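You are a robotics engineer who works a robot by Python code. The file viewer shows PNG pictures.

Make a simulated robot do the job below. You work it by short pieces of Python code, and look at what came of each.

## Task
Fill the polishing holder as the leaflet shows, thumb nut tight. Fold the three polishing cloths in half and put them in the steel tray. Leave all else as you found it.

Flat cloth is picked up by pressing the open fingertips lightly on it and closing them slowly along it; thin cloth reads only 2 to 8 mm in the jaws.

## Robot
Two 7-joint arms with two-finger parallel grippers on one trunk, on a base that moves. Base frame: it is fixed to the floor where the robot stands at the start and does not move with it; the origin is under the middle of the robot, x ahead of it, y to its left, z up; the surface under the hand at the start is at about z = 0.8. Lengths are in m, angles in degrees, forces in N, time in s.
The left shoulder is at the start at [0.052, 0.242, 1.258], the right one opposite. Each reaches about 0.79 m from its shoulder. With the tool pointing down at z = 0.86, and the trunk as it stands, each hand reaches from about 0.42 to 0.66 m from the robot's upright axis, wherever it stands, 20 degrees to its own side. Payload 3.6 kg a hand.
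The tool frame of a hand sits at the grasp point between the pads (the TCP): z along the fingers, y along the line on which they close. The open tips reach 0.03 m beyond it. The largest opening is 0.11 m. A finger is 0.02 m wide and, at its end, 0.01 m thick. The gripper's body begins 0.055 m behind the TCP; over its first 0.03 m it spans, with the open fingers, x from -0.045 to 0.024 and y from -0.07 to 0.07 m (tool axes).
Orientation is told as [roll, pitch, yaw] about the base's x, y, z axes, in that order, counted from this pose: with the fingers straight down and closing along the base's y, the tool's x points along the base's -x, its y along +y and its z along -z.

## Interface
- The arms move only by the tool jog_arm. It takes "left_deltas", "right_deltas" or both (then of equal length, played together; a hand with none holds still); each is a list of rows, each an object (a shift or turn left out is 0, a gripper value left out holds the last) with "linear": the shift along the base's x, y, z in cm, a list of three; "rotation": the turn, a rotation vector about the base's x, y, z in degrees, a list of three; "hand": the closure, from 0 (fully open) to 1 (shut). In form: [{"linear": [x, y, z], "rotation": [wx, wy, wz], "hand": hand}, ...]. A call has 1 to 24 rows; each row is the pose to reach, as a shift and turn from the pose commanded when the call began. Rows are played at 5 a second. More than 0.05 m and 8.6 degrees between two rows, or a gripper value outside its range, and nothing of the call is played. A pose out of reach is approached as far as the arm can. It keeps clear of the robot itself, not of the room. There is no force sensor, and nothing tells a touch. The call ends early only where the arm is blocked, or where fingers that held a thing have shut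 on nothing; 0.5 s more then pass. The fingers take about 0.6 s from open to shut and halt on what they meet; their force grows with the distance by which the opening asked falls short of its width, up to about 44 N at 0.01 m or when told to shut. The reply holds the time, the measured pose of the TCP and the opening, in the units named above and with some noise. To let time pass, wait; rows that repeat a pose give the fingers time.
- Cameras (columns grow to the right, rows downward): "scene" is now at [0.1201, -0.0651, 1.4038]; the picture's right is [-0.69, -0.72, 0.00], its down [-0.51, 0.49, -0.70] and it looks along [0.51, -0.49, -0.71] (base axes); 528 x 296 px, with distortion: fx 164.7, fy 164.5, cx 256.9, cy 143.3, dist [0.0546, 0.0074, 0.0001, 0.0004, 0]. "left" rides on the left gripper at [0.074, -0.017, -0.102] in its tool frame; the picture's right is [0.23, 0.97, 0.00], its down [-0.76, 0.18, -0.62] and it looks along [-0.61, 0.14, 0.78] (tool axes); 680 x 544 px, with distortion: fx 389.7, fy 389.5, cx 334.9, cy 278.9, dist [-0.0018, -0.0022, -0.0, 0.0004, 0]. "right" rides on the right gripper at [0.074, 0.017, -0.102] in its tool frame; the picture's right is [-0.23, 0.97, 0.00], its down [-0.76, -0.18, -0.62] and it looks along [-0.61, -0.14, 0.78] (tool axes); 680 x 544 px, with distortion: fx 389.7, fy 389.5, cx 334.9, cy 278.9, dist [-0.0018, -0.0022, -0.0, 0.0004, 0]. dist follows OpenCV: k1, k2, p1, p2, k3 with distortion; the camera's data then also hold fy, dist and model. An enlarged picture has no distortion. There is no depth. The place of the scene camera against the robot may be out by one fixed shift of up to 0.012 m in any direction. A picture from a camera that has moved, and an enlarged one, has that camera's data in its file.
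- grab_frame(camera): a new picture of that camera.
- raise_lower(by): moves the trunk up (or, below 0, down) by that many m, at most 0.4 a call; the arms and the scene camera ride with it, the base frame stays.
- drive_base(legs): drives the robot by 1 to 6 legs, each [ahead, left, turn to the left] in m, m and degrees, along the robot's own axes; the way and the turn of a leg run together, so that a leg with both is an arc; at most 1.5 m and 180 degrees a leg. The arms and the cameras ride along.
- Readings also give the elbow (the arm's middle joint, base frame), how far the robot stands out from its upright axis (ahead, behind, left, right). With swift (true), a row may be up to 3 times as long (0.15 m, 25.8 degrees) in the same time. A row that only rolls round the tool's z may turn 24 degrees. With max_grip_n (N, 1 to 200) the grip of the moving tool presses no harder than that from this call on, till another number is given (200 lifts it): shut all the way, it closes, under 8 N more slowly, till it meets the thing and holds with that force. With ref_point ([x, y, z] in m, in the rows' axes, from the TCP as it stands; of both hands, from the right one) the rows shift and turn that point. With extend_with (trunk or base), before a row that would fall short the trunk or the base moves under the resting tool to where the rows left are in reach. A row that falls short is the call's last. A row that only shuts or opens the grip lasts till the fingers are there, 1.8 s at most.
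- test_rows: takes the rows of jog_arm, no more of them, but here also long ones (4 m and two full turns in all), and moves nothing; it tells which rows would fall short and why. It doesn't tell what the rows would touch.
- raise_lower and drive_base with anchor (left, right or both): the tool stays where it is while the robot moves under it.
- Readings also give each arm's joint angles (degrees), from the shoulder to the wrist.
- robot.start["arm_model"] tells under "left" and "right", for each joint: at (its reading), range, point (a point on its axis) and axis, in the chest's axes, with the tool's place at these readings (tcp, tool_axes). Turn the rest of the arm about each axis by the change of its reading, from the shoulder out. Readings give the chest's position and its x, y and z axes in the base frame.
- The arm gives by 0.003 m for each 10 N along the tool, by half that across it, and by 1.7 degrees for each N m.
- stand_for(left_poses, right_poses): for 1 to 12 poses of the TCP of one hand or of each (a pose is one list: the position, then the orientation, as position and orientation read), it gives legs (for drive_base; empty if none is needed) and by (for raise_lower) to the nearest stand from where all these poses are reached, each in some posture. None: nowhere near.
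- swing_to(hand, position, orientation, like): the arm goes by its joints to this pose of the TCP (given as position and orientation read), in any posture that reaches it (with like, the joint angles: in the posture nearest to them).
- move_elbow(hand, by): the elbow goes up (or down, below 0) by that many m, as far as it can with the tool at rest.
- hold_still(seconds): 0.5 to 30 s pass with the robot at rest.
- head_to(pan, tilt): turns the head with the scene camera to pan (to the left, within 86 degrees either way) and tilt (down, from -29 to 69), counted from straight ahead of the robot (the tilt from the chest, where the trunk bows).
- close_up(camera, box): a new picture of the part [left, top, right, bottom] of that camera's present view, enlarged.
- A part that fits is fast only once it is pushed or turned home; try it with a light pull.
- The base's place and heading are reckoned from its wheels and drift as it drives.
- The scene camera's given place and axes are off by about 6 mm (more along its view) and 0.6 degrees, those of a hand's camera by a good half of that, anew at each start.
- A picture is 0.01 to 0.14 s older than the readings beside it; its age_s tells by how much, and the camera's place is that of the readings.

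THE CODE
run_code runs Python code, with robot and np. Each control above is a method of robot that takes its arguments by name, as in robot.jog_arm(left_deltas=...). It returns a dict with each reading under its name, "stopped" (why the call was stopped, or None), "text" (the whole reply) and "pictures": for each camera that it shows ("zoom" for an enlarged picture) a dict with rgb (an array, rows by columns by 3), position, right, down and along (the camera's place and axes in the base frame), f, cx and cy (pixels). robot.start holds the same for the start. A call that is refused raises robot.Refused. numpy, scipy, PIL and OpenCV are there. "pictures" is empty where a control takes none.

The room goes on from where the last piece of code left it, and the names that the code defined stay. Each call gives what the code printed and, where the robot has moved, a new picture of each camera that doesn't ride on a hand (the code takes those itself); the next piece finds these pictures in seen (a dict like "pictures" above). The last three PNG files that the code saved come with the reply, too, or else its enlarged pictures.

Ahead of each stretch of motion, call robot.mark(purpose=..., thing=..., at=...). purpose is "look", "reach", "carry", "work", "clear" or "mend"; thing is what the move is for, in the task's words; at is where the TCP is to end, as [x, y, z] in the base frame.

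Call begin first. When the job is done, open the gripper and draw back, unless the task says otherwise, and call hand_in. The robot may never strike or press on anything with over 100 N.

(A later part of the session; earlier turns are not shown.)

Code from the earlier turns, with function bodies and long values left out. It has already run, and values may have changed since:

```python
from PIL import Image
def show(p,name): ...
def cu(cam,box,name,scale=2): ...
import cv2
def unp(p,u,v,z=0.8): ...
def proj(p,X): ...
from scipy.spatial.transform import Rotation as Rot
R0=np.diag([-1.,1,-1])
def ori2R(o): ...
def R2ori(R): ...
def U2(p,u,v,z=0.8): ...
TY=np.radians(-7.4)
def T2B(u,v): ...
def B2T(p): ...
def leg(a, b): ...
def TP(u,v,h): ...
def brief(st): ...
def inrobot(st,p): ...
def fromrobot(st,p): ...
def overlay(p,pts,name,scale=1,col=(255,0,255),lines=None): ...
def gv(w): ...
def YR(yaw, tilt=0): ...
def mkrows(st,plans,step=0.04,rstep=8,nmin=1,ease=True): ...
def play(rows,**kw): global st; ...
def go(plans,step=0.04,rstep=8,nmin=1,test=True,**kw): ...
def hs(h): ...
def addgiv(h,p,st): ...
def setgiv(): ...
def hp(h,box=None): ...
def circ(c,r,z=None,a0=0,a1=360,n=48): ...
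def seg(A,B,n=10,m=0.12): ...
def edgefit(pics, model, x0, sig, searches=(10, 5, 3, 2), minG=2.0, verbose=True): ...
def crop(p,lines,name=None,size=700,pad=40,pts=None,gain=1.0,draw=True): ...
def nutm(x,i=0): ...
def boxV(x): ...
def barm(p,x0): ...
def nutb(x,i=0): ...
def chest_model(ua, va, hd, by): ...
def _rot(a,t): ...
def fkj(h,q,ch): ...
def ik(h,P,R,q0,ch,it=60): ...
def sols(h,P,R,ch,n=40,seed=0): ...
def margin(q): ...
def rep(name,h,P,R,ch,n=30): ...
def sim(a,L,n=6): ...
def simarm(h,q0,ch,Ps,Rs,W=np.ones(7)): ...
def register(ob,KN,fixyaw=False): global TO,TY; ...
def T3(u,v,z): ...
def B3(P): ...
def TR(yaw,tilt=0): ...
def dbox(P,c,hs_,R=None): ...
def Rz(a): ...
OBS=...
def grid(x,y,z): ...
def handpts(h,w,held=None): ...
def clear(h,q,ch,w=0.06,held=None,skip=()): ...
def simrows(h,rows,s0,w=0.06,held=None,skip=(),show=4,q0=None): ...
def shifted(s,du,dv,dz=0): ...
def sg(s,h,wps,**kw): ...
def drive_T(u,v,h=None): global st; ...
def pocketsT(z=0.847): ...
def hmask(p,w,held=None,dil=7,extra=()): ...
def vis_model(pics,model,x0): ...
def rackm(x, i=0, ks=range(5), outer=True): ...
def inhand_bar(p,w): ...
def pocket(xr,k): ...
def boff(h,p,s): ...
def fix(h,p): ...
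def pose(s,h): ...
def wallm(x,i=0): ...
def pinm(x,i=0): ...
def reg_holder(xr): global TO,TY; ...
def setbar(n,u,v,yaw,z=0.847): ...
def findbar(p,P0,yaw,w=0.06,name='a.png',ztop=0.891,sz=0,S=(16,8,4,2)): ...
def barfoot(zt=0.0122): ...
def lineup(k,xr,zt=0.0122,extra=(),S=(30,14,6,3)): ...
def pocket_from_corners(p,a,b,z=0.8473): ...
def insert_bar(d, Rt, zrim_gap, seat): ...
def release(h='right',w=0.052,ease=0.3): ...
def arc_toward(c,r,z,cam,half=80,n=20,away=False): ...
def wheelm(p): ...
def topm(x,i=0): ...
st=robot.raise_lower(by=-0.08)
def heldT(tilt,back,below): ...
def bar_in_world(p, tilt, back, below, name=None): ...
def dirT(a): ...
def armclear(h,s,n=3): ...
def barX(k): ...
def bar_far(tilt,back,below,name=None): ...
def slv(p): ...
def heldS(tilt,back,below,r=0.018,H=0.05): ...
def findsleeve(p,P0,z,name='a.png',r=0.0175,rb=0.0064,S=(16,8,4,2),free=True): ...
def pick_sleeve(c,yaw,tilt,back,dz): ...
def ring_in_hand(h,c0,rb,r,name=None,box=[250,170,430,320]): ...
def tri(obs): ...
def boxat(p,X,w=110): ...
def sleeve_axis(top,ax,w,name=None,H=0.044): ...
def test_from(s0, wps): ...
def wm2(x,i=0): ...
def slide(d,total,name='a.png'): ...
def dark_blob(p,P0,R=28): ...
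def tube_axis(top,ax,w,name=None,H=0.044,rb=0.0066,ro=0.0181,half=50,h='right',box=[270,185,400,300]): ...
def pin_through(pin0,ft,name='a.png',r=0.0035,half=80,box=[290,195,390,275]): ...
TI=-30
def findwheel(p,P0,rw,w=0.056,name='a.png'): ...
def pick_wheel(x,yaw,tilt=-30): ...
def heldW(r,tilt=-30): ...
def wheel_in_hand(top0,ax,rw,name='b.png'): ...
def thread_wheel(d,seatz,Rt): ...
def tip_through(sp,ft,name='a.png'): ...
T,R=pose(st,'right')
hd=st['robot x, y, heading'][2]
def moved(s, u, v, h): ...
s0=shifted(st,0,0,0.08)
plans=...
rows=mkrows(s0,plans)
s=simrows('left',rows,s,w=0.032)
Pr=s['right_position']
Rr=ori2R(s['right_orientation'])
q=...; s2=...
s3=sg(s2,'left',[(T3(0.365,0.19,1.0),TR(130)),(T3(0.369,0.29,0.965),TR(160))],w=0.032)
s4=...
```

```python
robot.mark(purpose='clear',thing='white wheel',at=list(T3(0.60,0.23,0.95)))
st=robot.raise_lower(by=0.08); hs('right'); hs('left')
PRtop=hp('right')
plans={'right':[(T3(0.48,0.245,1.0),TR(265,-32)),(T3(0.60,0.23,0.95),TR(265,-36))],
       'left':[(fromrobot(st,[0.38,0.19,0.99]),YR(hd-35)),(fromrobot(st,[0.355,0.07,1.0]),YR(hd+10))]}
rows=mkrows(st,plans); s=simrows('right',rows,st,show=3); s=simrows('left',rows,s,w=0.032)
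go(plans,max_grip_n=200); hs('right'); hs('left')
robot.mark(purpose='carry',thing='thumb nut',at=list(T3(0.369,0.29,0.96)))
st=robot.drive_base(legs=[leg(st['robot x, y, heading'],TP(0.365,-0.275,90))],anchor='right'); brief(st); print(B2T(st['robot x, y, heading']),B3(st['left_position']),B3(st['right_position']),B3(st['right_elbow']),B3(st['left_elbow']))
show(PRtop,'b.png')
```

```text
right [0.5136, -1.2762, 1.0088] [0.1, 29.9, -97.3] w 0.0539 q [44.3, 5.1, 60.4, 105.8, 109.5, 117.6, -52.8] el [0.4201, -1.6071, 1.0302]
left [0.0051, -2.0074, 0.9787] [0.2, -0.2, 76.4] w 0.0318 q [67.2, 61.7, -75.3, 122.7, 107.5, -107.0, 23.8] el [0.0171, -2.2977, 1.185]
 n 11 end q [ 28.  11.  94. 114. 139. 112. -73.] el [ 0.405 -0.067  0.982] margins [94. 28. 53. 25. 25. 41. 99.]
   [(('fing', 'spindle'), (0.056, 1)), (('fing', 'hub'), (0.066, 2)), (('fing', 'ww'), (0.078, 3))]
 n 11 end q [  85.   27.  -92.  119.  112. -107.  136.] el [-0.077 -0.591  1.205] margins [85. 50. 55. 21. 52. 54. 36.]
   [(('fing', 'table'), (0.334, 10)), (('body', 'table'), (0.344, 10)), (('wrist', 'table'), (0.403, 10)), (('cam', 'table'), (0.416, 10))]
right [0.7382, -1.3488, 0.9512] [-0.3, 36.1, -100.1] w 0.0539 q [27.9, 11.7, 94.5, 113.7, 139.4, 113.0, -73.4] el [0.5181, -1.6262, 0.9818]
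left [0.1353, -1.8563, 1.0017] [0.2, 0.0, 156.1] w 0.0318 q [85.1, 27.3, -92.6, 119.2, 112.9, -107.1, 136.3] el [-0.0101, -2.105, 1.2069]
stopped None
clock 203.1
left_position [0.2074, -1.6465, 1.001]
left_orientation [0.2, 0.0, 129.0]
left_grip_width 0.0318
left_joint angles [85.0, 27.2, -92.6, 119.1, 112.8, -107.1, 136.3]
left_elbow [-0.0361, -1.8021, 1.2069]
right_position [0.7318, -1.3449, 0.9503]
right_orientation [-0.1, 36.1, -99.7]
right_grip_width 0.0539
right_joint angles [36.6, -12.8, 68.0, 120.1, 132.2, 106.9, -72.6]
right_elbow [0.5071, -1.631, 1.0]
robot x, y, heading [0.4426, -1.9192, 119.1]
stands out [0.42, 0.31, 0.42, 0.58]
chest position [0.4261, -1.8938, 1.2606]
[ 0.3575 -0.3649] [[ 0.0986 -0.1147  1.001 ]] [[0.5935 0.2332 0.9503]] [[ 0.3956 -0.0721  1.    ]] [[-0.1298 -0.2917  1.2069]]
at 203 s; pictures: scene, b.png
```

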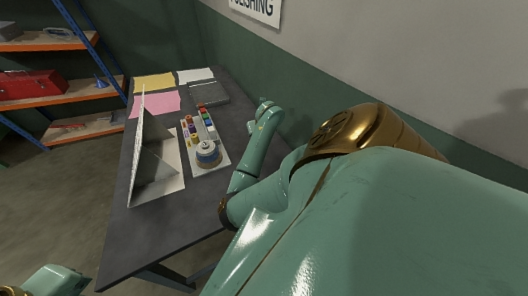

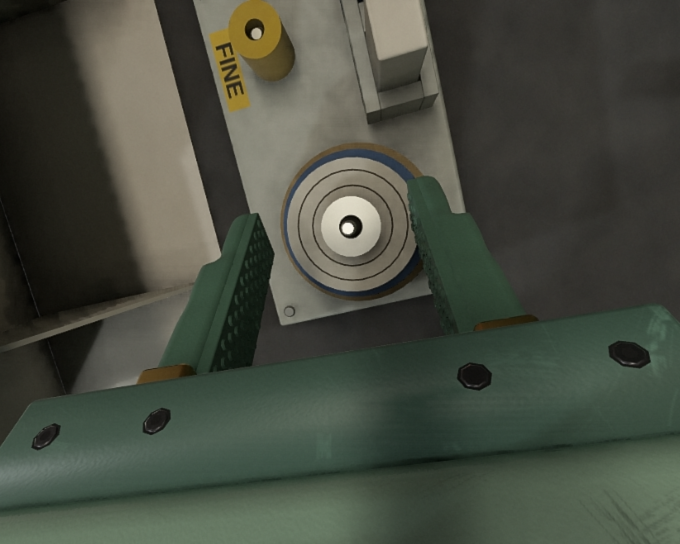

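```python
print(st['text'])
ch=moved(st,0.365,-0.275,90)
for P,R in [(T3(0.60,0.23,0.95),TR(265,-36))]:
    S=sols('right',P,R,ch,60)
    for q,pts in sorted(S,key=lambda a:a[0][1]):
        if q[5]>0: print(q.round(0),B3(pts[3]).round(2))
```

```text
clock: 203.1
left_position: [0.2074, -1.6465, 1.001]
left_orientation: [0.2, 0.0, 129.0]
left_grip_width: 0.0318
left_joint angles: [85.0, 27.2, -92.6, 119.1, 112.8, -107.1, 136.3]
left_elbow: [-0.0361, -1.8021, 1.2069]
right_position: [0.7318, -1.3449, 0.9503]
right_orientation: [-0.1, 36.1, -99.7]
right_grip_width: 0.0539
right_joint angles: [36.6, -12.8, 68.0, 120.1, 132.2, 106.9, -72.6]
right_elbow: [0.5071, -1.631, 1.0]
trunk travel left (down, up): [-0.374, 0.389]
robot x, y, heading: [0.4426, -1.9192, 119.1]
stands out: [0.42, 0.31, 0.42, 0.58]
chest position: [0.4261, -1.8938, 1.2606]
chest axes: [[-0.485, 0.8699, -0.0898], [-0.8734, -0.487, 0.0003], [-0.0435, 0.0786, 0.996]]
head pan, tilt: [-60.0, 45.0]
cut short: leg 1
[ 20. -23.  15. 114. 130. 103. -50.] [[ 0.49 -0.13  0.99]]
[ 20. -23.  15. 114. 130. 103. -50.] [[ 0.49 -0.13  0.99]]
[ 20. -23.  15. 114. 130. 103. -50.] [[ 0.49 -0.13  0.99]]
[ 18.   7.  -8. 114. 145. 110. -21.] [[ 0.64 -0.13  0.96]]
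[ 19.  14. -13. 114. 150. 109. -13.] [[ 0.67 -0.12  0.97]]
[ 27.  32. -31. 114. 164. 104.  10.] [[ 0.76 -0.1   1.02]]
[ 113.   34. -147.  114. -160.   55.  102.] [[0.76 0.04 1.32]]
[ 113.   35. -145.  114. -160.   56.  101.] [[0.77 0.04 1.32]]
at 203 s; pictures: none, as the robot has not moved
```

```python
st=robot.move_elbow(hand='right',by=-0.06); hs('right'); print(B3(st['right_elbow']))
Pr,Rr=pose(st,'right'); q=st['right_joint angles']
for a in sim(st['robot x, y, heading'],[leg(st['robot x, y, heading'],TP(0.35,-0.26,91))],5):
    s2=moved(st,*B2T(a),a[2]-np.degrees(TY)); q,pts=simarm('right',q,s2,[Pr],[Rr])[0]; print(q.round(0),B3(pts[3]).round(2))
```

```text
right [0.7312, -1.3449, 0.9511] [0.0, 36.0, -99.8] w 0.0539 q [13.3, 2.3, 47.0, 120.0, 144.7, 111.8, -45.4] el [0.626, -1.687, 0.955]
[[ 0.5191 -0.1171  0.955 ]]
[ 15.  -1.  39. 120. 142. 112. -46.] [[ 0.52 -0.12  0.96]]
[ 16.  -4.  32. 120. 140. 111. -46.] [[ 0.52 -0.12  0.96]]
[ 16.  -8.  25. 119. 138. 110. -46.] [[ 0.51 -0.12  0.96]]
[ 17. -12.  18. 119. 135. 109. -46.] [[ 0.51 -0.12  0.96]]
[ 16. -16.  11. 117. 134. 107. -47.] [[ 0.51 -0.12  0.97]]
at 204 s; pictures: scene
```

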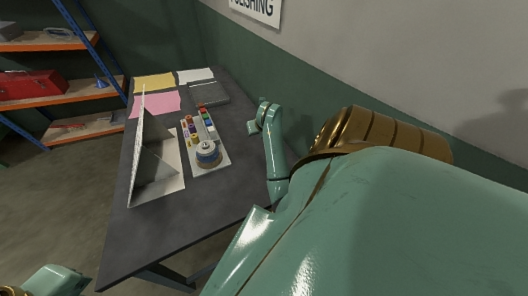

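```python
st=robot.drive_base(legs=[leg(st['robot x, y, heading'],TP(0.35,-0.26,91))],anchor='right'); print(st['text'][-60:],st['stopped']); hs('right'); print(B2T(st['robot x, y, heading']),st['robot x, y, heading'][2]-np.degrees(TY),B3(st['left_position']),B3(st['right_position']),B3(st['right_elbow']),B3(st['left_elbow']))
robot.mark(purpose='look',thing='spindle',at=st['left_position'])
st=robot.head_to(pan=0,tilt=48)
```

```text
0881, 0.996]]
head pan, tilt: [-60.0, 45.0]
cut short: leg 1 None
right [0.7338, -1.3464, 0.9508] [-0.2, 35.9, -100.2] w 0.0539 q [16.5, -8.0, 25.5, 119.6, 137.5, 110.2, -46.4] el [0.6219, -1.6891, 0.9598]
[ 0.346  -0.3065] 104.60000000000001 [[0.1886 0.0198 1.001 ]] [[0.5956 0.2319 0.9508]] [[ 0.5152 -0.1195  0.9598]] [[-0.0858 -0.0687  1.207 ]]
at 210 s; pictures: scene
```

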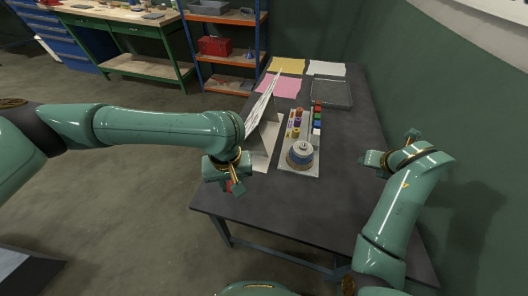

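```python
hd=st['robot x, y, heading'][2]; print(inrobot(st,st['right_position']),inrobot(st,st['right_elbow']))
for tgt in ([0.46,-0.28,0.98],[0.48,-0.27,0.98]):
    wp=[(fromrobot(st,tgt),YR(hd+175,-36))]
    print(robot.test_rows(**mkrows(st,{'right':wp}))['text']); s=sg(st,'right',wp,show=2)
    s2=moved(s,0.36,-0.26,91); print(sorted(clear('right',s2['right_joint angles'],s2).items(),key=lambda a:a[1])[:2],B3(s2['right_position']))
zs=cu('scene',[270,120,330,190],'b.png',2)
```

```text
[ 0.4583 -0.3772  0.9507] [ 0.1384 -0.2109  0.9598]
every row is in reach
 n 4 end q [ 15. -10.  12. 126. 132. 120. -54.] el [ 0.499 -0.132  0.96 ] margins [ 81.  13. 123.  18.  27.  44. 118.]
   [(('fing', 'ww'), (0.086, 3)), (('fing', 'hub'), (0.1, 3))]
[(('body', 'wall'), np.float64(0.06884415191823445)), (('fing', 'wall'), np.float64(0.0874889673887903))] [[0.6323 0.2046 0.981 ]]
every row is in reach
 n 4 end q [ 17. -11.  11. 122. 131. 118. -52.] el [ 0.488 -0.119  0.966] margins [ 82.  12. 123.  22.  27.  46. 120.]
   [(('fing', 'ww'), (0.07, 3)), (('fing', 'hub'), (0.083, 3))]
[(('body', 'wall'), np.float64(0.07919065566334416)), (('fing', 'wall'), np.float64(0.09783547113390012))] [[0.6219 0.2245 0.981 ]]
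at 210 s; pictures: scene, b.png
```

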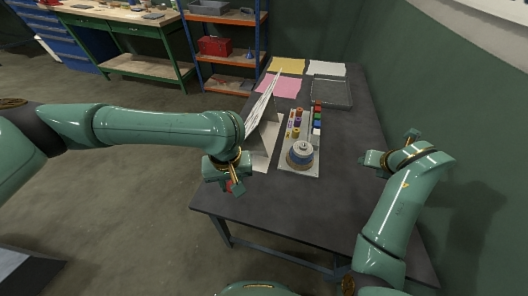

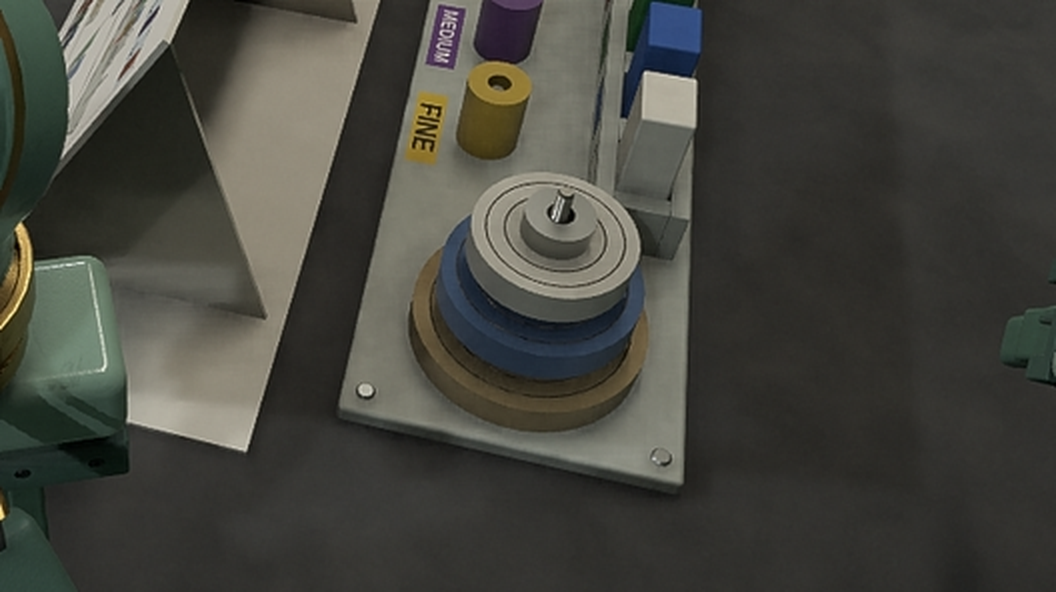

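```python
print('tip by scene',B3(U2(zs,565,193,0.927)), 'plate',B3(U2(zs,339,409,0.8145)),B3(U2(zs,683,483,0.8145)))
go({'right':[(fromrobot(st,[0.47,-0.275,0.98]),YR(hd+175,-36))]}); hs('right')
for a in sim(st['robot x, y, heading'],[leg(st['robot x, y, heading'],TP(0.36,-0.265,91))],4):
    s2=moved(st,*B2T(a),a[2]-np.degrees(TY))
    print(B2T(a).round(2),[(h,[(k,round(float(v),3)) for k,v in sorted(clear(h,s2[h+'_joint angles'],s2).items(),key=lambda a:a[1])[:1]]) for h in ('left','right')])
```

```text
tip by scene [[0.3805 0.2948 0.927 ]] plate [[0.2971 0.229  0.8145]] [[0.4635 0.2282 0.8145]]
right [0.6302, -1.3515, 0.9798] [0.1, 36.0, -85.8] w 0.0539 q [15.3, -7.1, 8.8, 124.4, 133.5, 120.2, -48.8] el [0.6191, -1.693, 0.9589]
[ 0.35 -0.3 ] [('left', [(('body', 'leaflet'), 0.09)]), ('right', [(('fing', 'ww'), 0.098)])]
[ 0.35 -0.29] [('left', [(('body', 'leaflet'), 0.082)]), ('right', [(('fing', 'ww'), 0.126)])]
[ 0.36 -0.28] [('left', [(('body', 'leaflet'), 0.073)]), ('right', [(('body', 'wall'), 0.108)])]
[ 0.36 -0.26] [('left', [(('body', 'leaflet'), 0.061)]), ('right', [(('body', 'wall'), 0.075)])]
at 211 s; pictures: scene
```

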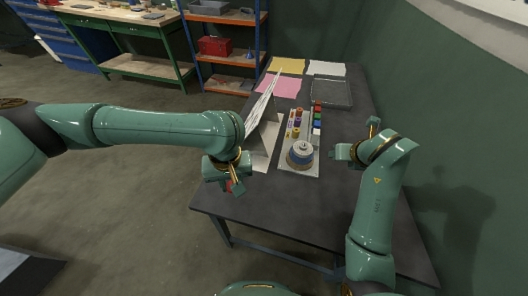

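```python
drive_T(0.368,-0.262,91)
tipS=T3(0.376,0.292,0.927)
wp=[(T3(0.365,0.19,1.0),TR(128)),(tipS+0.014*dirT(155)+[0,0,0.028+0.04],TR(155))]
s=sg(st,'left',wp,w=0.032); armclear('left',s)
go({'left':wp}); hs('left'); print(B3(st['left_elbow']))
PLa=hp('left'); overlay(PLa,[tipS],'left.png',2)
```

```text
robot T [ 0.367 -0.265] 90.7 right T [0.6353 0.2108 0.9805]
 n 8 end q [  87.   -2.  -90.   50.  115. -102.  148.] el [0.159 0.095 1.214] margins [83. 21. 54. 27. 49. 57. 23.]
   [(('fing', 'spindle'), (0.043, 7)), (('body', 'leaflet'), (0.053, 1)), (('fing', 'hub'), (0.055, 7)), (('fing', 'ww'), (0.07, 7))]
   arm [(('fore', 'leaflet'), 0.093), (('wrist', 'leaflet'), 0.11), (('upper', 'leaflet'), 0.122)]
left [0.5082, -1.2597, 0.9946] [0.0, -0.3, 149.8] w 0.0318 q [86.9, -1.5, -90.3, 50.0, 115.3, -102.2, 148.1] el [0.286, -1.443, 1.215]
[[0.1584 0.0951 1.215 ]]
at 215 s; pictures: scene, left.png
```

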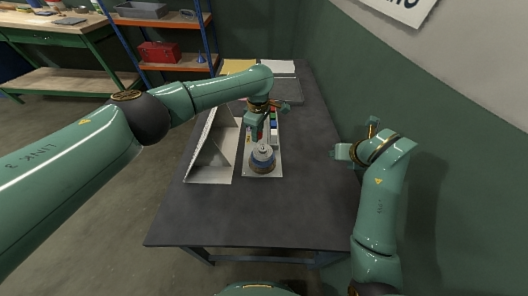

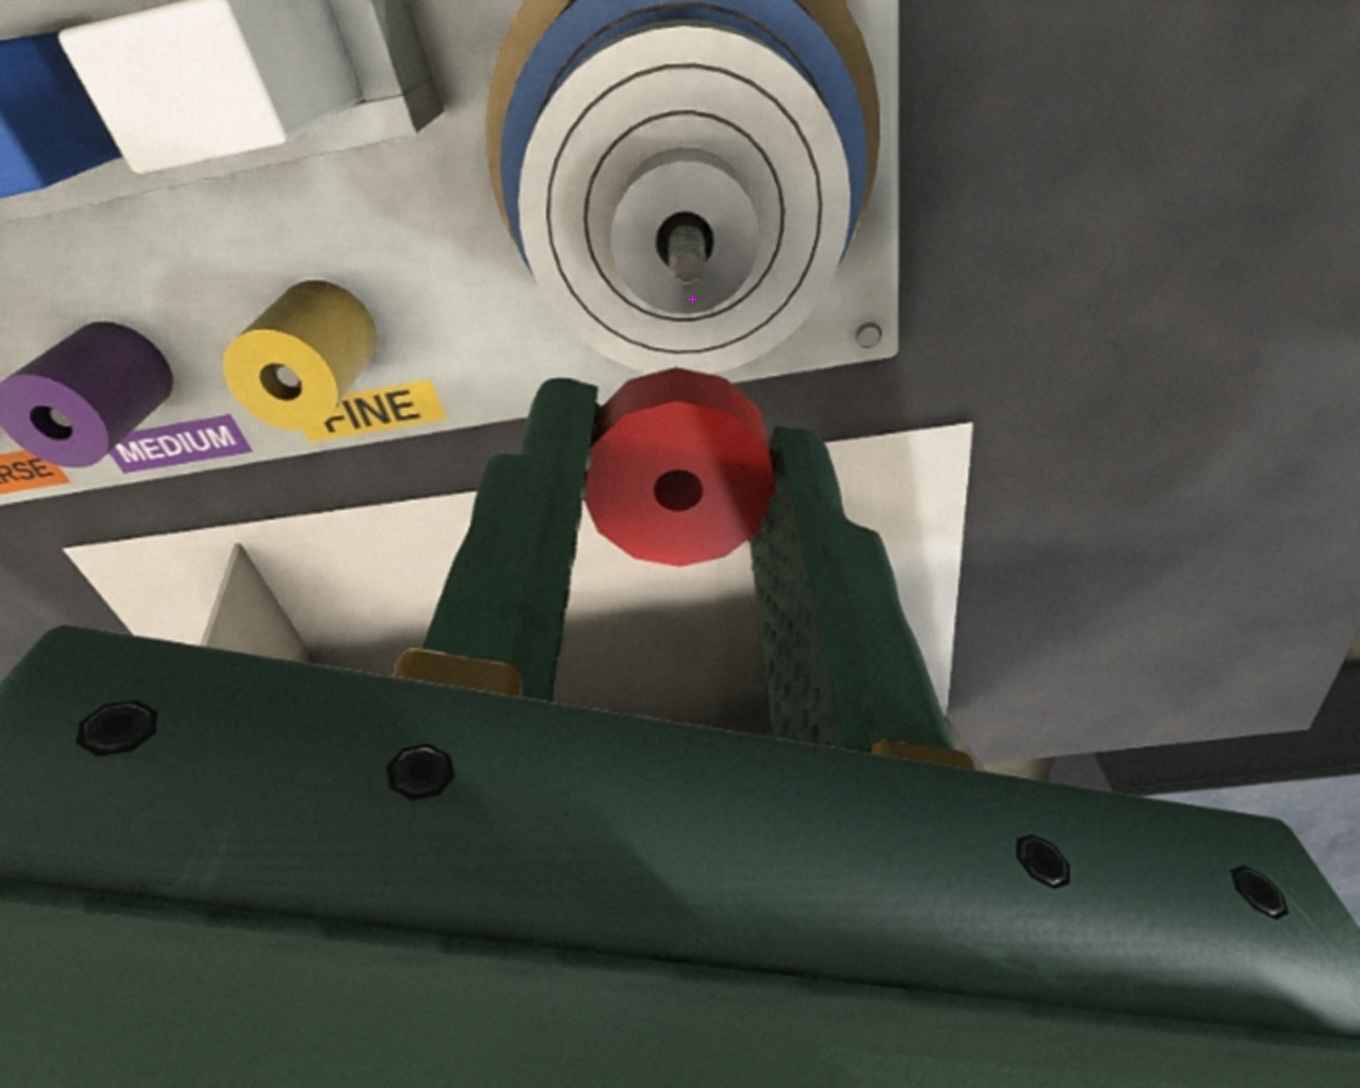

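```python
def wm3(x,i=0): return [circ(x[:3],0.0064,n=24),circ(x[:3],0.0168,n=36),circ(x[:3],0.0396,x[2]-0.0137,n=72)]
pw=hp('left',[230,10,450,190])
c_=U2(PLa,685,238,0.913)
xs1=edgefit([pw],wm3,c_,[.003,.003,.005],searches=(12,6,3,2)); print(B3(xs1))
pt=hp('left',[295,85,395,165]); a=crop(pw,wm3(xs1),size=600,pad=5)
def nut_in_hand(name=None,x0=None):
    p=hp('left',[270,170,410,295]); q=inhand_bar(p,0.032)
    def m(x,i=0):
        M=Rot.from_euler('xy',x[4:6],degrees=True).as_matrix(); O=np.zeros(3); c=np.array(x[:3])
        V=circ(O,0.0174,a0=x[3],a1=x[3]+360,n=12); Bt=V-[0,0,0.0129]
        ang=(x[3]+15+30*np.arange(12))%360
        L=[seg(V[k],V[k+1],5,0.2) for k in range(12) if k not in(2,8)]+[circ(O,0.0041,n=24)]+[seg(Bt[k],Bt[k+1],6,0.2) for k in (4,5,6)]
        return [l@M.T+c for l in L]
    x=edgefit([q],m,[0,0,-0.0143,15,0,0] if x0 is None else x0,[.002,.002,.002,4,2,2],searches=(16,8,4,2))
    im=crop(q,m(x),name,size=600,pad=30,gain=1.2); return x,im
xnh,b=nut_in_hand()
Image.fromarray(np.hstack([a,b])).save('a.png'); show(pt,'b.png')
```

```text
fit [ 0.5281 -1.2675  0.9118] n 125 med 0.25 in 0.86
[[0.3836 0.2919 0.9118]]
fit [ 0.0007  0.0006 -0.0139 15.093   0.0149  0.1935] n 72 med 0.25 in 0.96
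at 215 s; pictures: a.png, b.png
```

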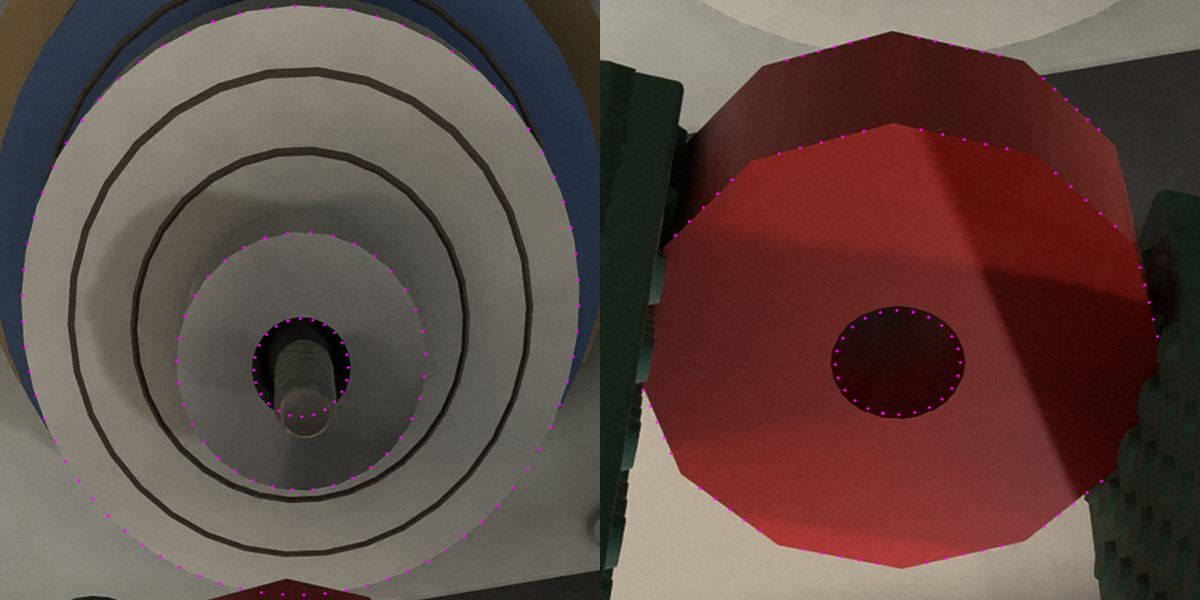

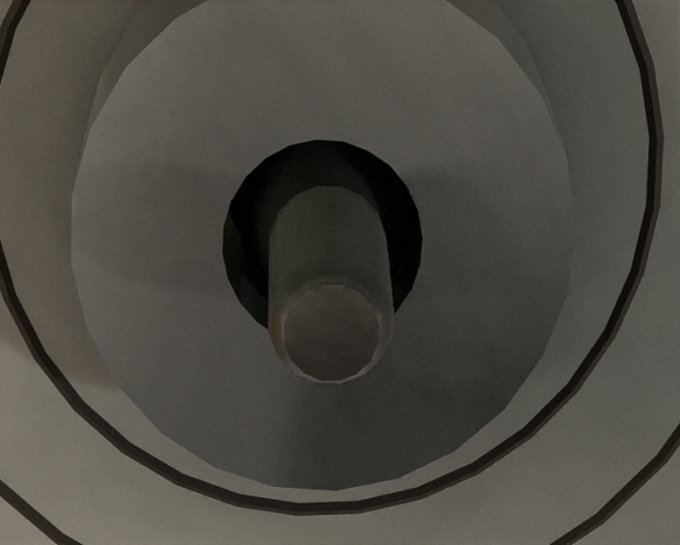

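```python
tip=unp(pt,331,333,xs1[2]+0.0139); print(tip,tip-xs1,unp(pt,327,243,xs1[2]-0.002)-tip)
nb=R0@np.array([xnh[0],xnh[1],xnh[2]-0.0129])   # the nut's lower face centre, tool frame
Rt=TR(165)
go({'left':[(tip-Rt@nb+[0,0,0.014],Rt),(tip-Rt@nb+[0,0,0.004],Rt)]},step=0.015); hs('left')
PLb=hp('left'); pw2=hp('left',[210,20,470,228])
nutX=np.vstack([circ([0,0,z],0.0185,n=12) for z in (0.0135,0.0275)])
hmask(pw2,0.032,nutX,dil=15)
m2=vis_model([pw2],lambda x,i=0:wm3(x)[1:],xs1)
xs2=edgefit([pw2],m2,xs1,[.003,.003,.005],searches=(12,6,3,2)); print(xs2-xs1)
N=PLb['T']+PLb['R']@nb; print('tip-nut',tip-N)
crop(pw2,m2(xs2),'a.png',size=600,pad=5)
S=robot.grab_frame(camera='scene')['pictures']['scene']; u,v=proj(S,tip)[0]
zs=cu('scene',[u-20,v-14,u+20,v+10],'b.png',2)
```

```text
[ 0.5267 -1.2676  0.9257] [-0.0014 -0.0001  0.0139] [ 0.0007 -0.0002 -0.0159]
left [0.5269, -1.2667, 0.9564] [-0.3, 0.0, 159.7] w 0.0318 q [83.3, -5.7, -92.1, 44.6, 111.6, -96.9, 154.8] el [0.3079, -1.4521, 1.196]
fit [ 0.5281 -1.2676  0.9116] n 54 med 0.24 in 0.98
[ 0.     -0.0001 -0.0002]
tip-nut [ 0.0005 -0.0009 -0.004 ]
at 216 s; pictures: scene, a.png, b.png
```

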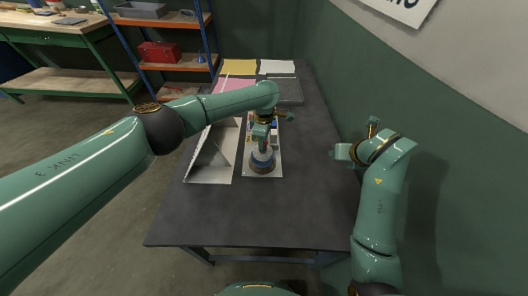

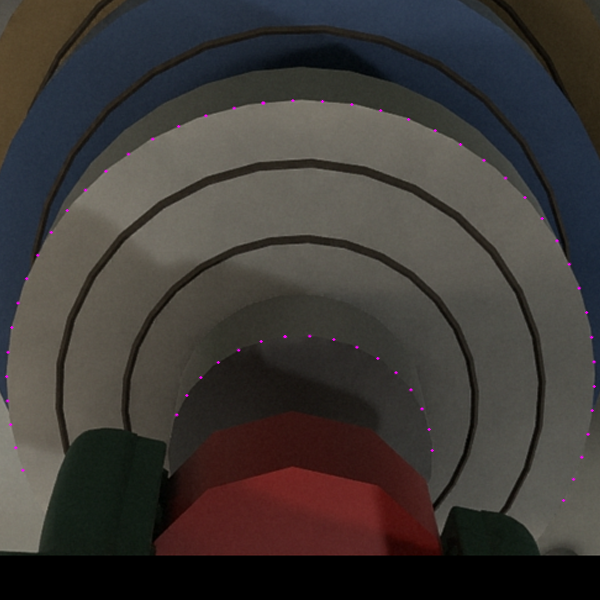

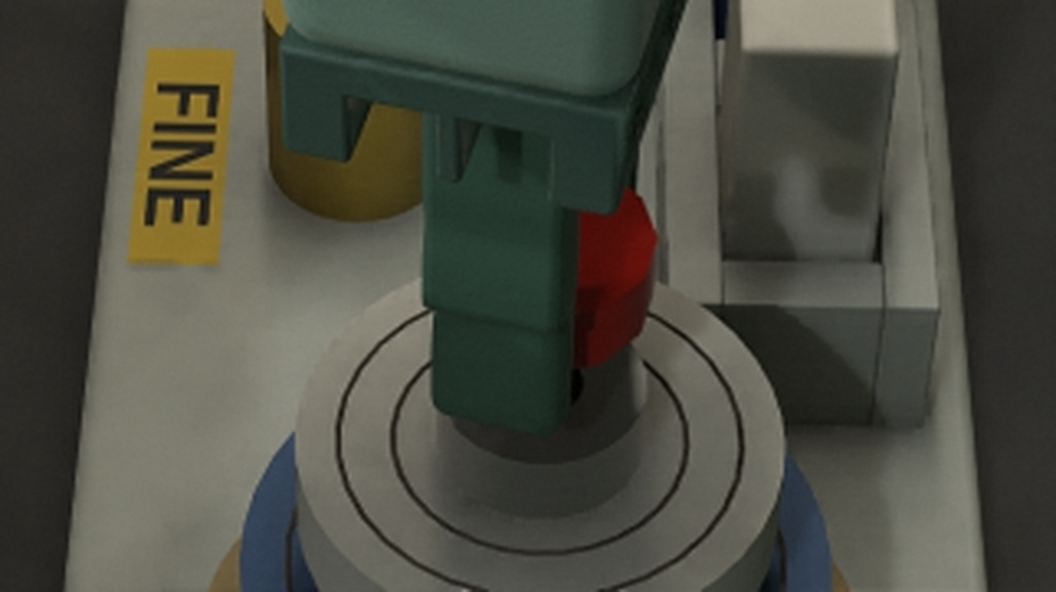

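```python
def wsc(x,i=0): 
    c=np.array(xs1)+[x[0],x[1],0]; return [circ(c,0.0396,c[2]-0.0137,a0=130,a1=410,n=40),circ(c,0.0168,a0=220,a1=380,n=16)]
xo_=edgefit([zs],wsc,[0,0],[.01,.01],searches=(24,12,6,3,2))
Rn=PLb['R']@R0; V=circ(np.zeros(3),0.0174,a0=xnh[3],a1=xnh[3]+360,n=12)+xnh[:3]
Vt=V@Rn.T+PLb['T']; Vb=(V-[0,0,0.0129])@Rn.T+PLb['T']
sh=np.r_[xo_,0]
overlay(zs,[],'b.png',2,lines=wsc(xo_)+[Vt+sh,Vb+sh]); print(N-xs1)
```

```text
fit [0.0013 0.0047] n 45 med 0.27 in 0.98
[-0.0019  0.0008  0.0179]
at 216 s; pictures: b.png
```

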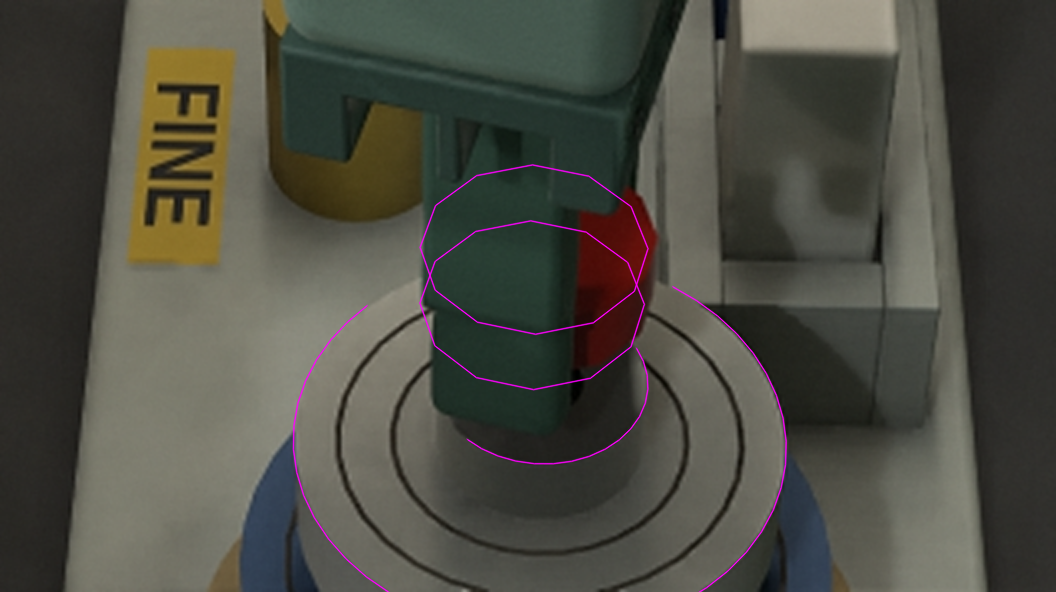

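```python
robot.mark(purpose='work',thing='thumb nut',at=[tip[0],tip[1],0.94])
T0,R0_=pose(st,'left'); rv=Rot.from_matrix(Rt@R0_.T).as_rotvec(degrees=True)
play({'left_deltas':[{'linear':[-0.03,-0.06,z],'rotation':list(rv*[1,1,0])} for z in (-0.2,-0.4,-0.55,-0.7,-0.85)]})
T1,R1=pose(st,'left'); print(T1-T0,T1,R2ori(R1)); hs('left')
def nutview(name='a.png'):
    p=hp('left',[250,130,430,310]); S=robot.grab_frame(camera='scene')['pictures']['scene']; u,v=proj(S,tip)[0]
    z=robot.close_up(camera='scene',box=[int(u-20),int(v-14),int(u+20),int(v+10)])['pictures']['zoom']
    a=cv2.resize(np.clip(p['rgb']*1.3,0,255).astype(np.uint8),(600,480)); b=cv2.resize(np.clip(z['rgb']*1.3,0,255).astype(np.uint8),(856,480),interpolation=cv2.INTER_CUBIC)
    Image.fromarray(np.hstack([a,b])).save(name)
nutview(); x_,_=nut_in_hand(x0=xnh)
```

```text
[-0.     -0.0013 -0.0081] [ 0.527  -1.2678  0.9484] [  0.2739   0.1696 159.6812]
left [0.5268, -1.2679, 0.9483] [0.2, 0.1, 159.7] w 0.0318 q [82.4, -6.3, -92.1, 43.2, 111.2, -96.4, 153.9] el [0.3111, -1.4539, 1.1909]
fit [ 0.0006  0.0006 -0.0137 14.8077 -0.0853  0.1938] n 81 med 0.39 in 0.88
at 218 s; pictures: scene, a.png
```

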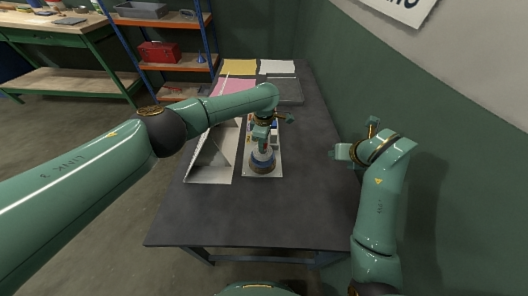

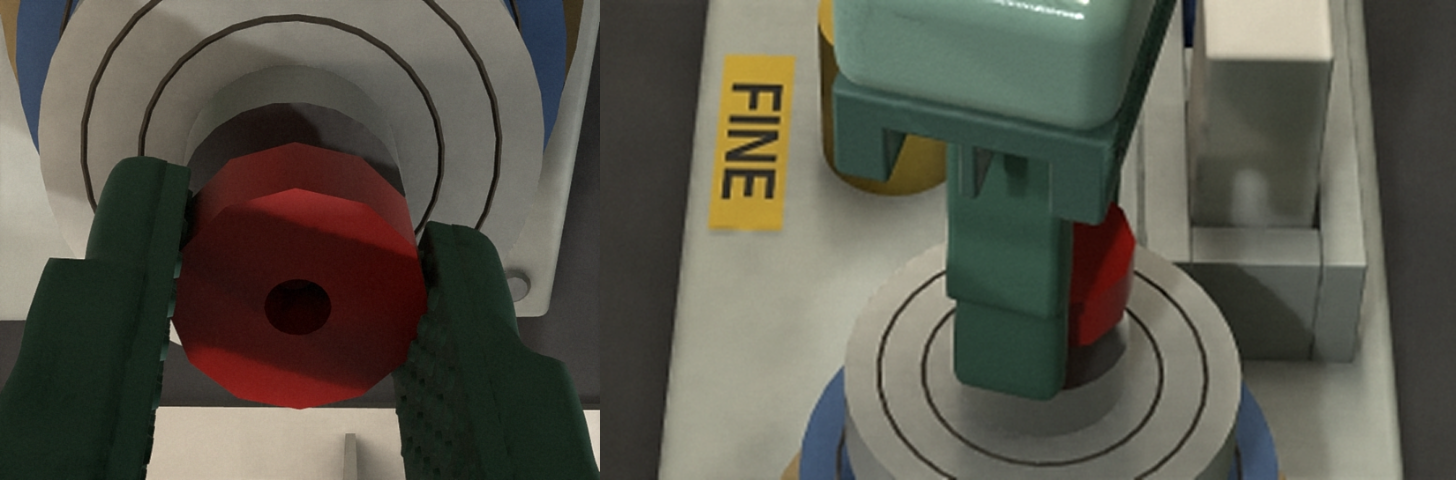

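```python
play({'left_deltas':[{'linear':[0,0,z]} for z in (-0.15,-0.3)]})
T2,R2_=pose(st,'left'); print(T2-T1,T2,R2ori(R2_)); hs('left'); nutview()
```

```text
[-0.0006  0.0007 -0.0027] [ 0.5264 -1.2671  0.9457] [  0.2272   0.1644 159.6643]
left [0.5266, -1.2674, 0.9457] [0.2, 0.1, 159.7] w 0.0319 q [82.1, -6.4, -92.1, 42.9, 110.9, -96.1, 153.5] el [0.3119, -1.4539, 1.1902]
at 218 s; pictures: scene, a.png
```

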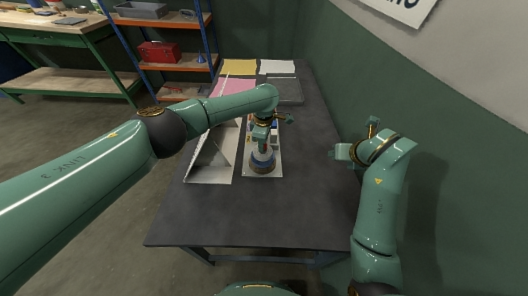

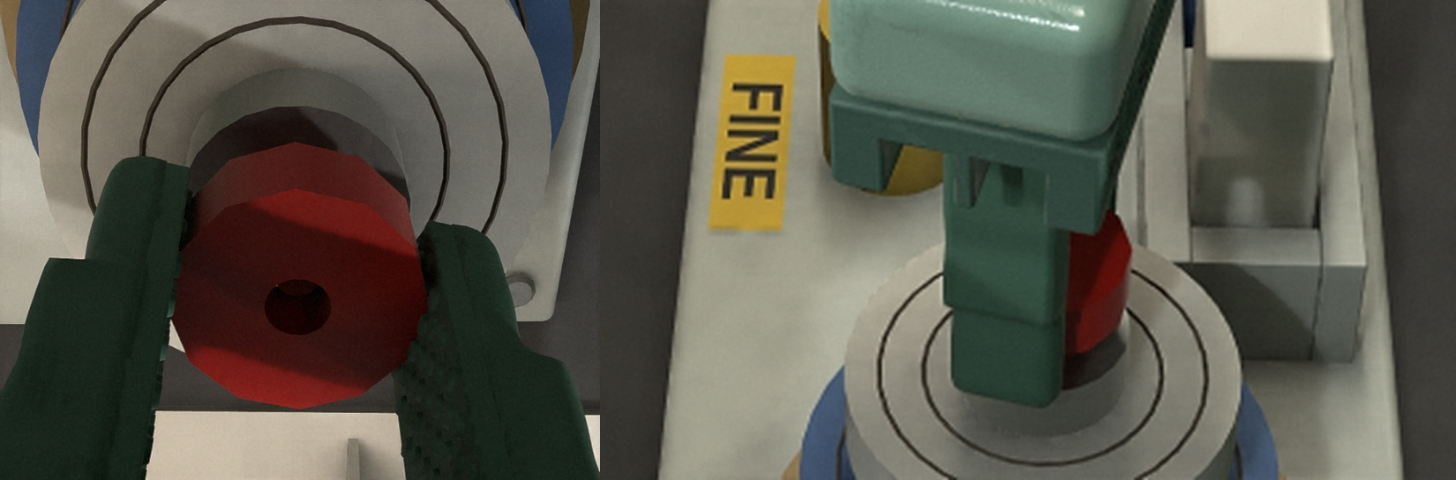

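```python
play({'left_deltas':[{'linear':[0,0,z]} for z in (-0.15,-0.3)]})
T3_,R3_=pose(st,'left'); print(T3_-T2,T3_,R2ori(R3_)); hs('left'); nutview()
```

```text
[ 0.0001 -0.      0.    ] [ 0.5265 -1.2672  0.9457] [  0.1945   0.1288 159.6813]
left [0.5266, -1.2675, 0.9457] [0.1, 0.1, 159.7] w 0.0318 q [82.0, -6.6, -92.1, 42.3, 110.8, -96.1, 153.2] el [0.3128, -1.4548, 1.1899]
at 219 s; pictures: scene, a.png
```

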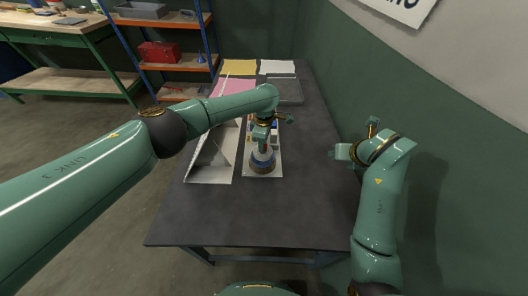

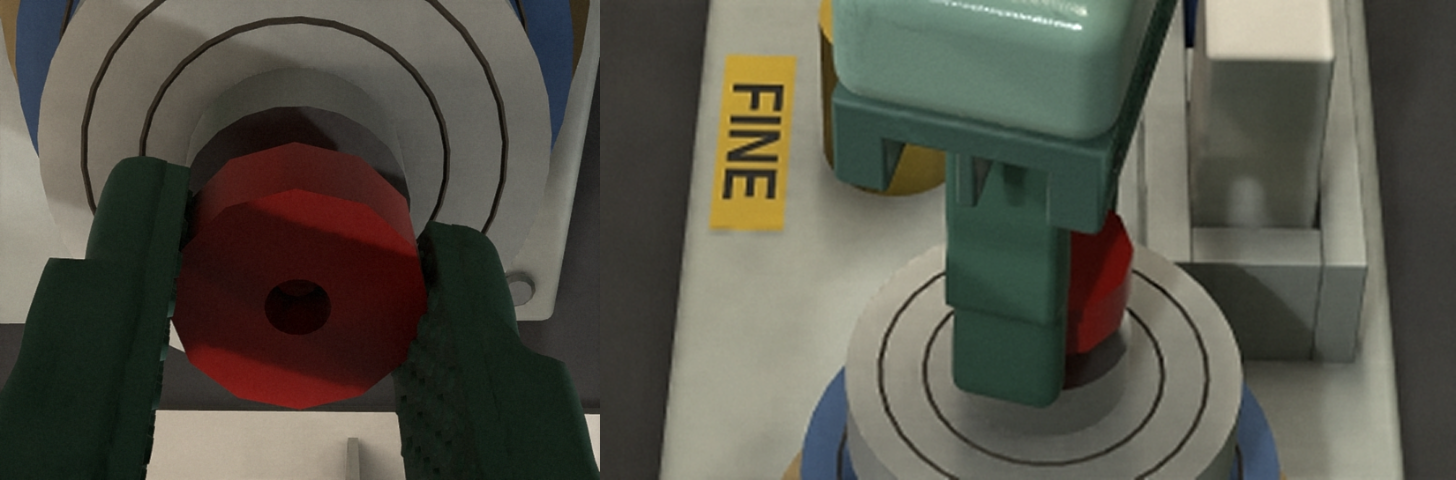

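```python
def roll(total,step=20,hand=None,z=0.0,**kw):
    n=int(np.ceil(abs(total)/step))+1; w=np.ones(n); w[0]=0.5; w[-1]=0.5; f=np.cumsum(w)/w.sum()
    rows=[dict({'rotation':[0,0,float(total*a)]},**({'linear':[0,0,float(z*100*a)]} if z else {}),**({'hand':hand} if hand is not None else {})) for a in f]
    Ta,Ra=pose(st,'left'); play({'left_deltas':rows},**kw); Tb,Rb=pose(st,'left')
    yaw=(R2ori(Rb)[2]-R2ori(Ra)[2]-total+180)%360-180
    print('moved',(Tb-Ta).round(4),'z',Tb[2].round(4),'yaw lag',yaw.round(2),'tilt',R2ori(Rb)[:2].round(2),'j',st['left_joint angles'],'w',st['left_grip_width'],'el',B3(st['left_elbow'])[0])
print(robot.test_rows(left_deltas=[{'rotation':[0,0,-20*i]} for i in range(1,16)])['text'])
roll(-150); nutview(); x_,_=nut_in_hand(x0=xnh)
```

```text
every row is in reach
moved [ 0.0028 -0.0008 -0.0006] z 0.9451 yaw lag 0.08 tilt [ 0.16 -0.09] j [77.4, -6.9, -80.5, 42.8, 101.2, -102.0, 5.3] w 0.0318 el [0.1879 0.0808 1.171 ]
fit [ 0.0007  0.0005 -0.0138 14.8198 -0.4595  0.669 ] n 83 med 0.41 in 0.86
at 221 s; pictures: scene, a.png
```

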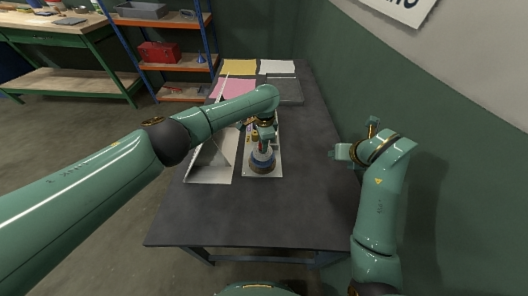

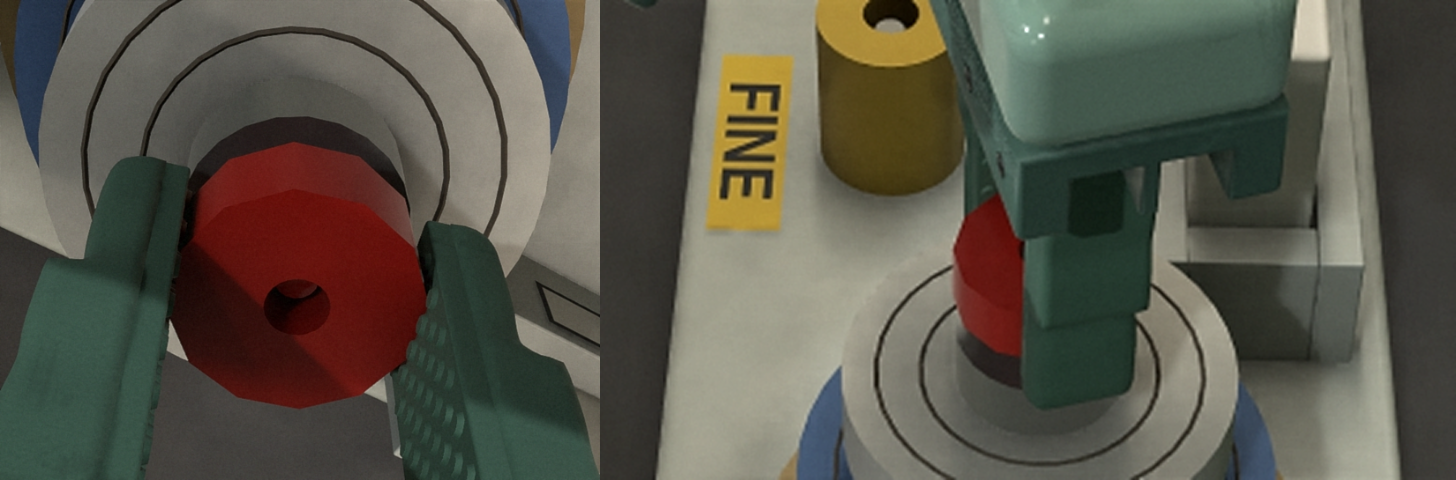

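```python
Tn,Rn_=pose(st,'left'); o=np.array([-0.0015,0.0003,0]); yaw0=R2ori(Rn_)[2]
axis_xy=Tn+Rz(yaw0)@o; print(axis_xy)
cmd0=np.array([0.5263,-1.2671,0])   # where the TCP was last told to be, sideways
total=-160; n=9; w=np.ones(n); w[0]=0.5; w[-1]=0.5; f=np.cumsum(w)/w.sum()
rows=[]
for a in f:
    p=axis_xy-Rz(yaw0+total*a)@o-cmd0; rows.append({'rotation':[0,0,total*a],'linear':[p[0]*100,p[1]*100,-0.06*a]})
print(robot.test_rows(left_deltas=rows)['text'])
try:
    play({'left_deltas':rows})
    Tb,Rb=pose(st,'left'); print(Tb,R2ori(Rb)); hs('left'); print(B3(st['left_elbow'])); nutview(); x_,_=nut_in_hand(x0=xnh)
except robot.Refused as e: print('refused',e)
```

```text
[ 0.5277 -1.2679  0.9451]
every row is in reach
refused row 1 steps farther than a row can; nothing moved
at 221 s; pictures: scene
```

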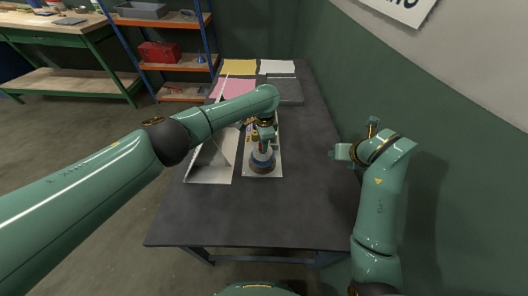

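```python
sh=list((axis_xy-cmd0)[:2]*100)+[-0.06]
rows=[{'linear':sh}]+[{'linear':sh,'rotation':[0,0,total*a]} for a in f]
play({'left_deltas':rows})
Tb,Rb=pose(st,'left'); print(Tb,R2ori(Rb)); hs('left'); print(B3(st['left_elbow'])); armclear('left',st); nutview(); x_,_=nut_in_hand(x0=xnh)
```

```text
[ 0.526  -1.2684  0.9445] [   0.4717   -0.0521 -149.7779]
left [0.5263, -1.2686, 0.9444] [0.4, 0.0, -149.8] w 0.0318 q [74.7, -7.5, -73.4, 42.3, 96.4, -106.0, -154.1] el [0.316, -1.464, 1.1611]
[[0.1902 0.0769 1.1611]]
   arm [(('fore', 'leaflet'), 0.058), (('upper', 'leaflet'), 0.088), (('wrist', 'spindle'), 0.1)]
fit [ 0.0006  0.0007 -0.0136 14.918  -0.5542  0.6587] n 70 med 0.29 in 0.89
at 223 s; pictures: scene, a.png
```

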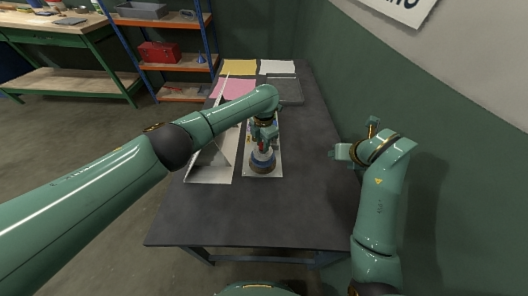

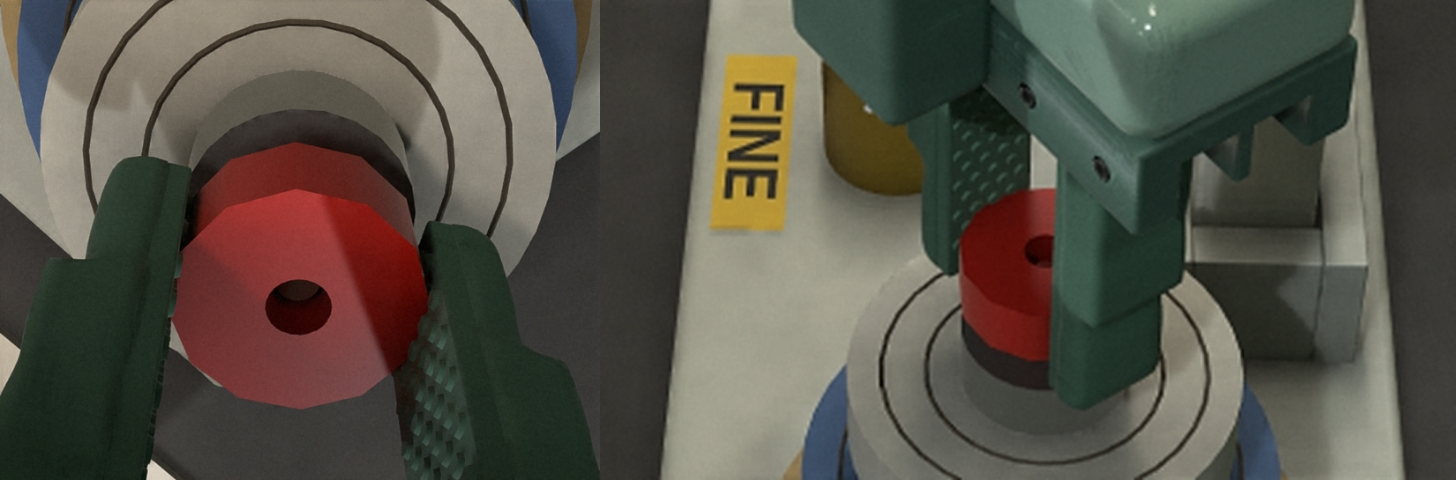

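```python
def rewind(dz,dxy=(0,0),ang=300):
    n=14; w=np.ones(n); w[0]=0.6; w[-1]=0.6; f=np.cumsum(w)/w.sum(); sh=[dxy[0]*100,dxy[1]*100,dz*100]; g=gv(0.047)
    rows=[{'linear':sh,'hand':g},{'linear':sh,'hand':g}]+[{'linear':sh,'rotation':[0,0,float(ang*a)],'hand':g} for a in f]
    play({'left_deltas':rows}); T,R=pose(st,'left'); print('open at',T.round(4),R2ori(R).round(1),'j7',st['left_joint angles'][6],'w',st['left_grip_width'])
def grip():
    play({'left_deltas':[{'hand':1.0}]}); T,R=pose(st,'left'); print('shut at',T.round(4),R2ori(R).round(1),'w',st['left_grip_width'])
rewind(0.0042)
nutview('b.png'); x_,im=nut_in_hand(x0=xnh)
grip(); roll(-300,step=23.5); nutview(); x_,im=nut_in_hand(x0=x_)
```

```text
open at [ 0.5282 -1.2685  0.9454] [  0.    0.2 150.2] j7 144.4 w 0.0468
fit [ 0.001   0.0008 -0.0134 15.7927 -1.1962  1.5483] n 50 med 0.42 in 0.8
shut at [ 0.5285 -1.2682  0.9458] [  0.1   0.3 149.8] w 0.0319
moved [-0.0006  0.0007 -0.0011] z 0.9447 yaw lag -0.19 tilt [0.27 0.28] j [74.7, -7.2, -73.4, 43.2, 96.1, -105.8, -154.3] w 0.0318 el [0.1881 0.0767 1.1609]
fit [ 0.0029  0.0006 -0.0148 15.4046 -0.3305  0.3823] n 69 med 0.3 in 0.88
at 231 s; pictures: scene, b.png, a.png
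```

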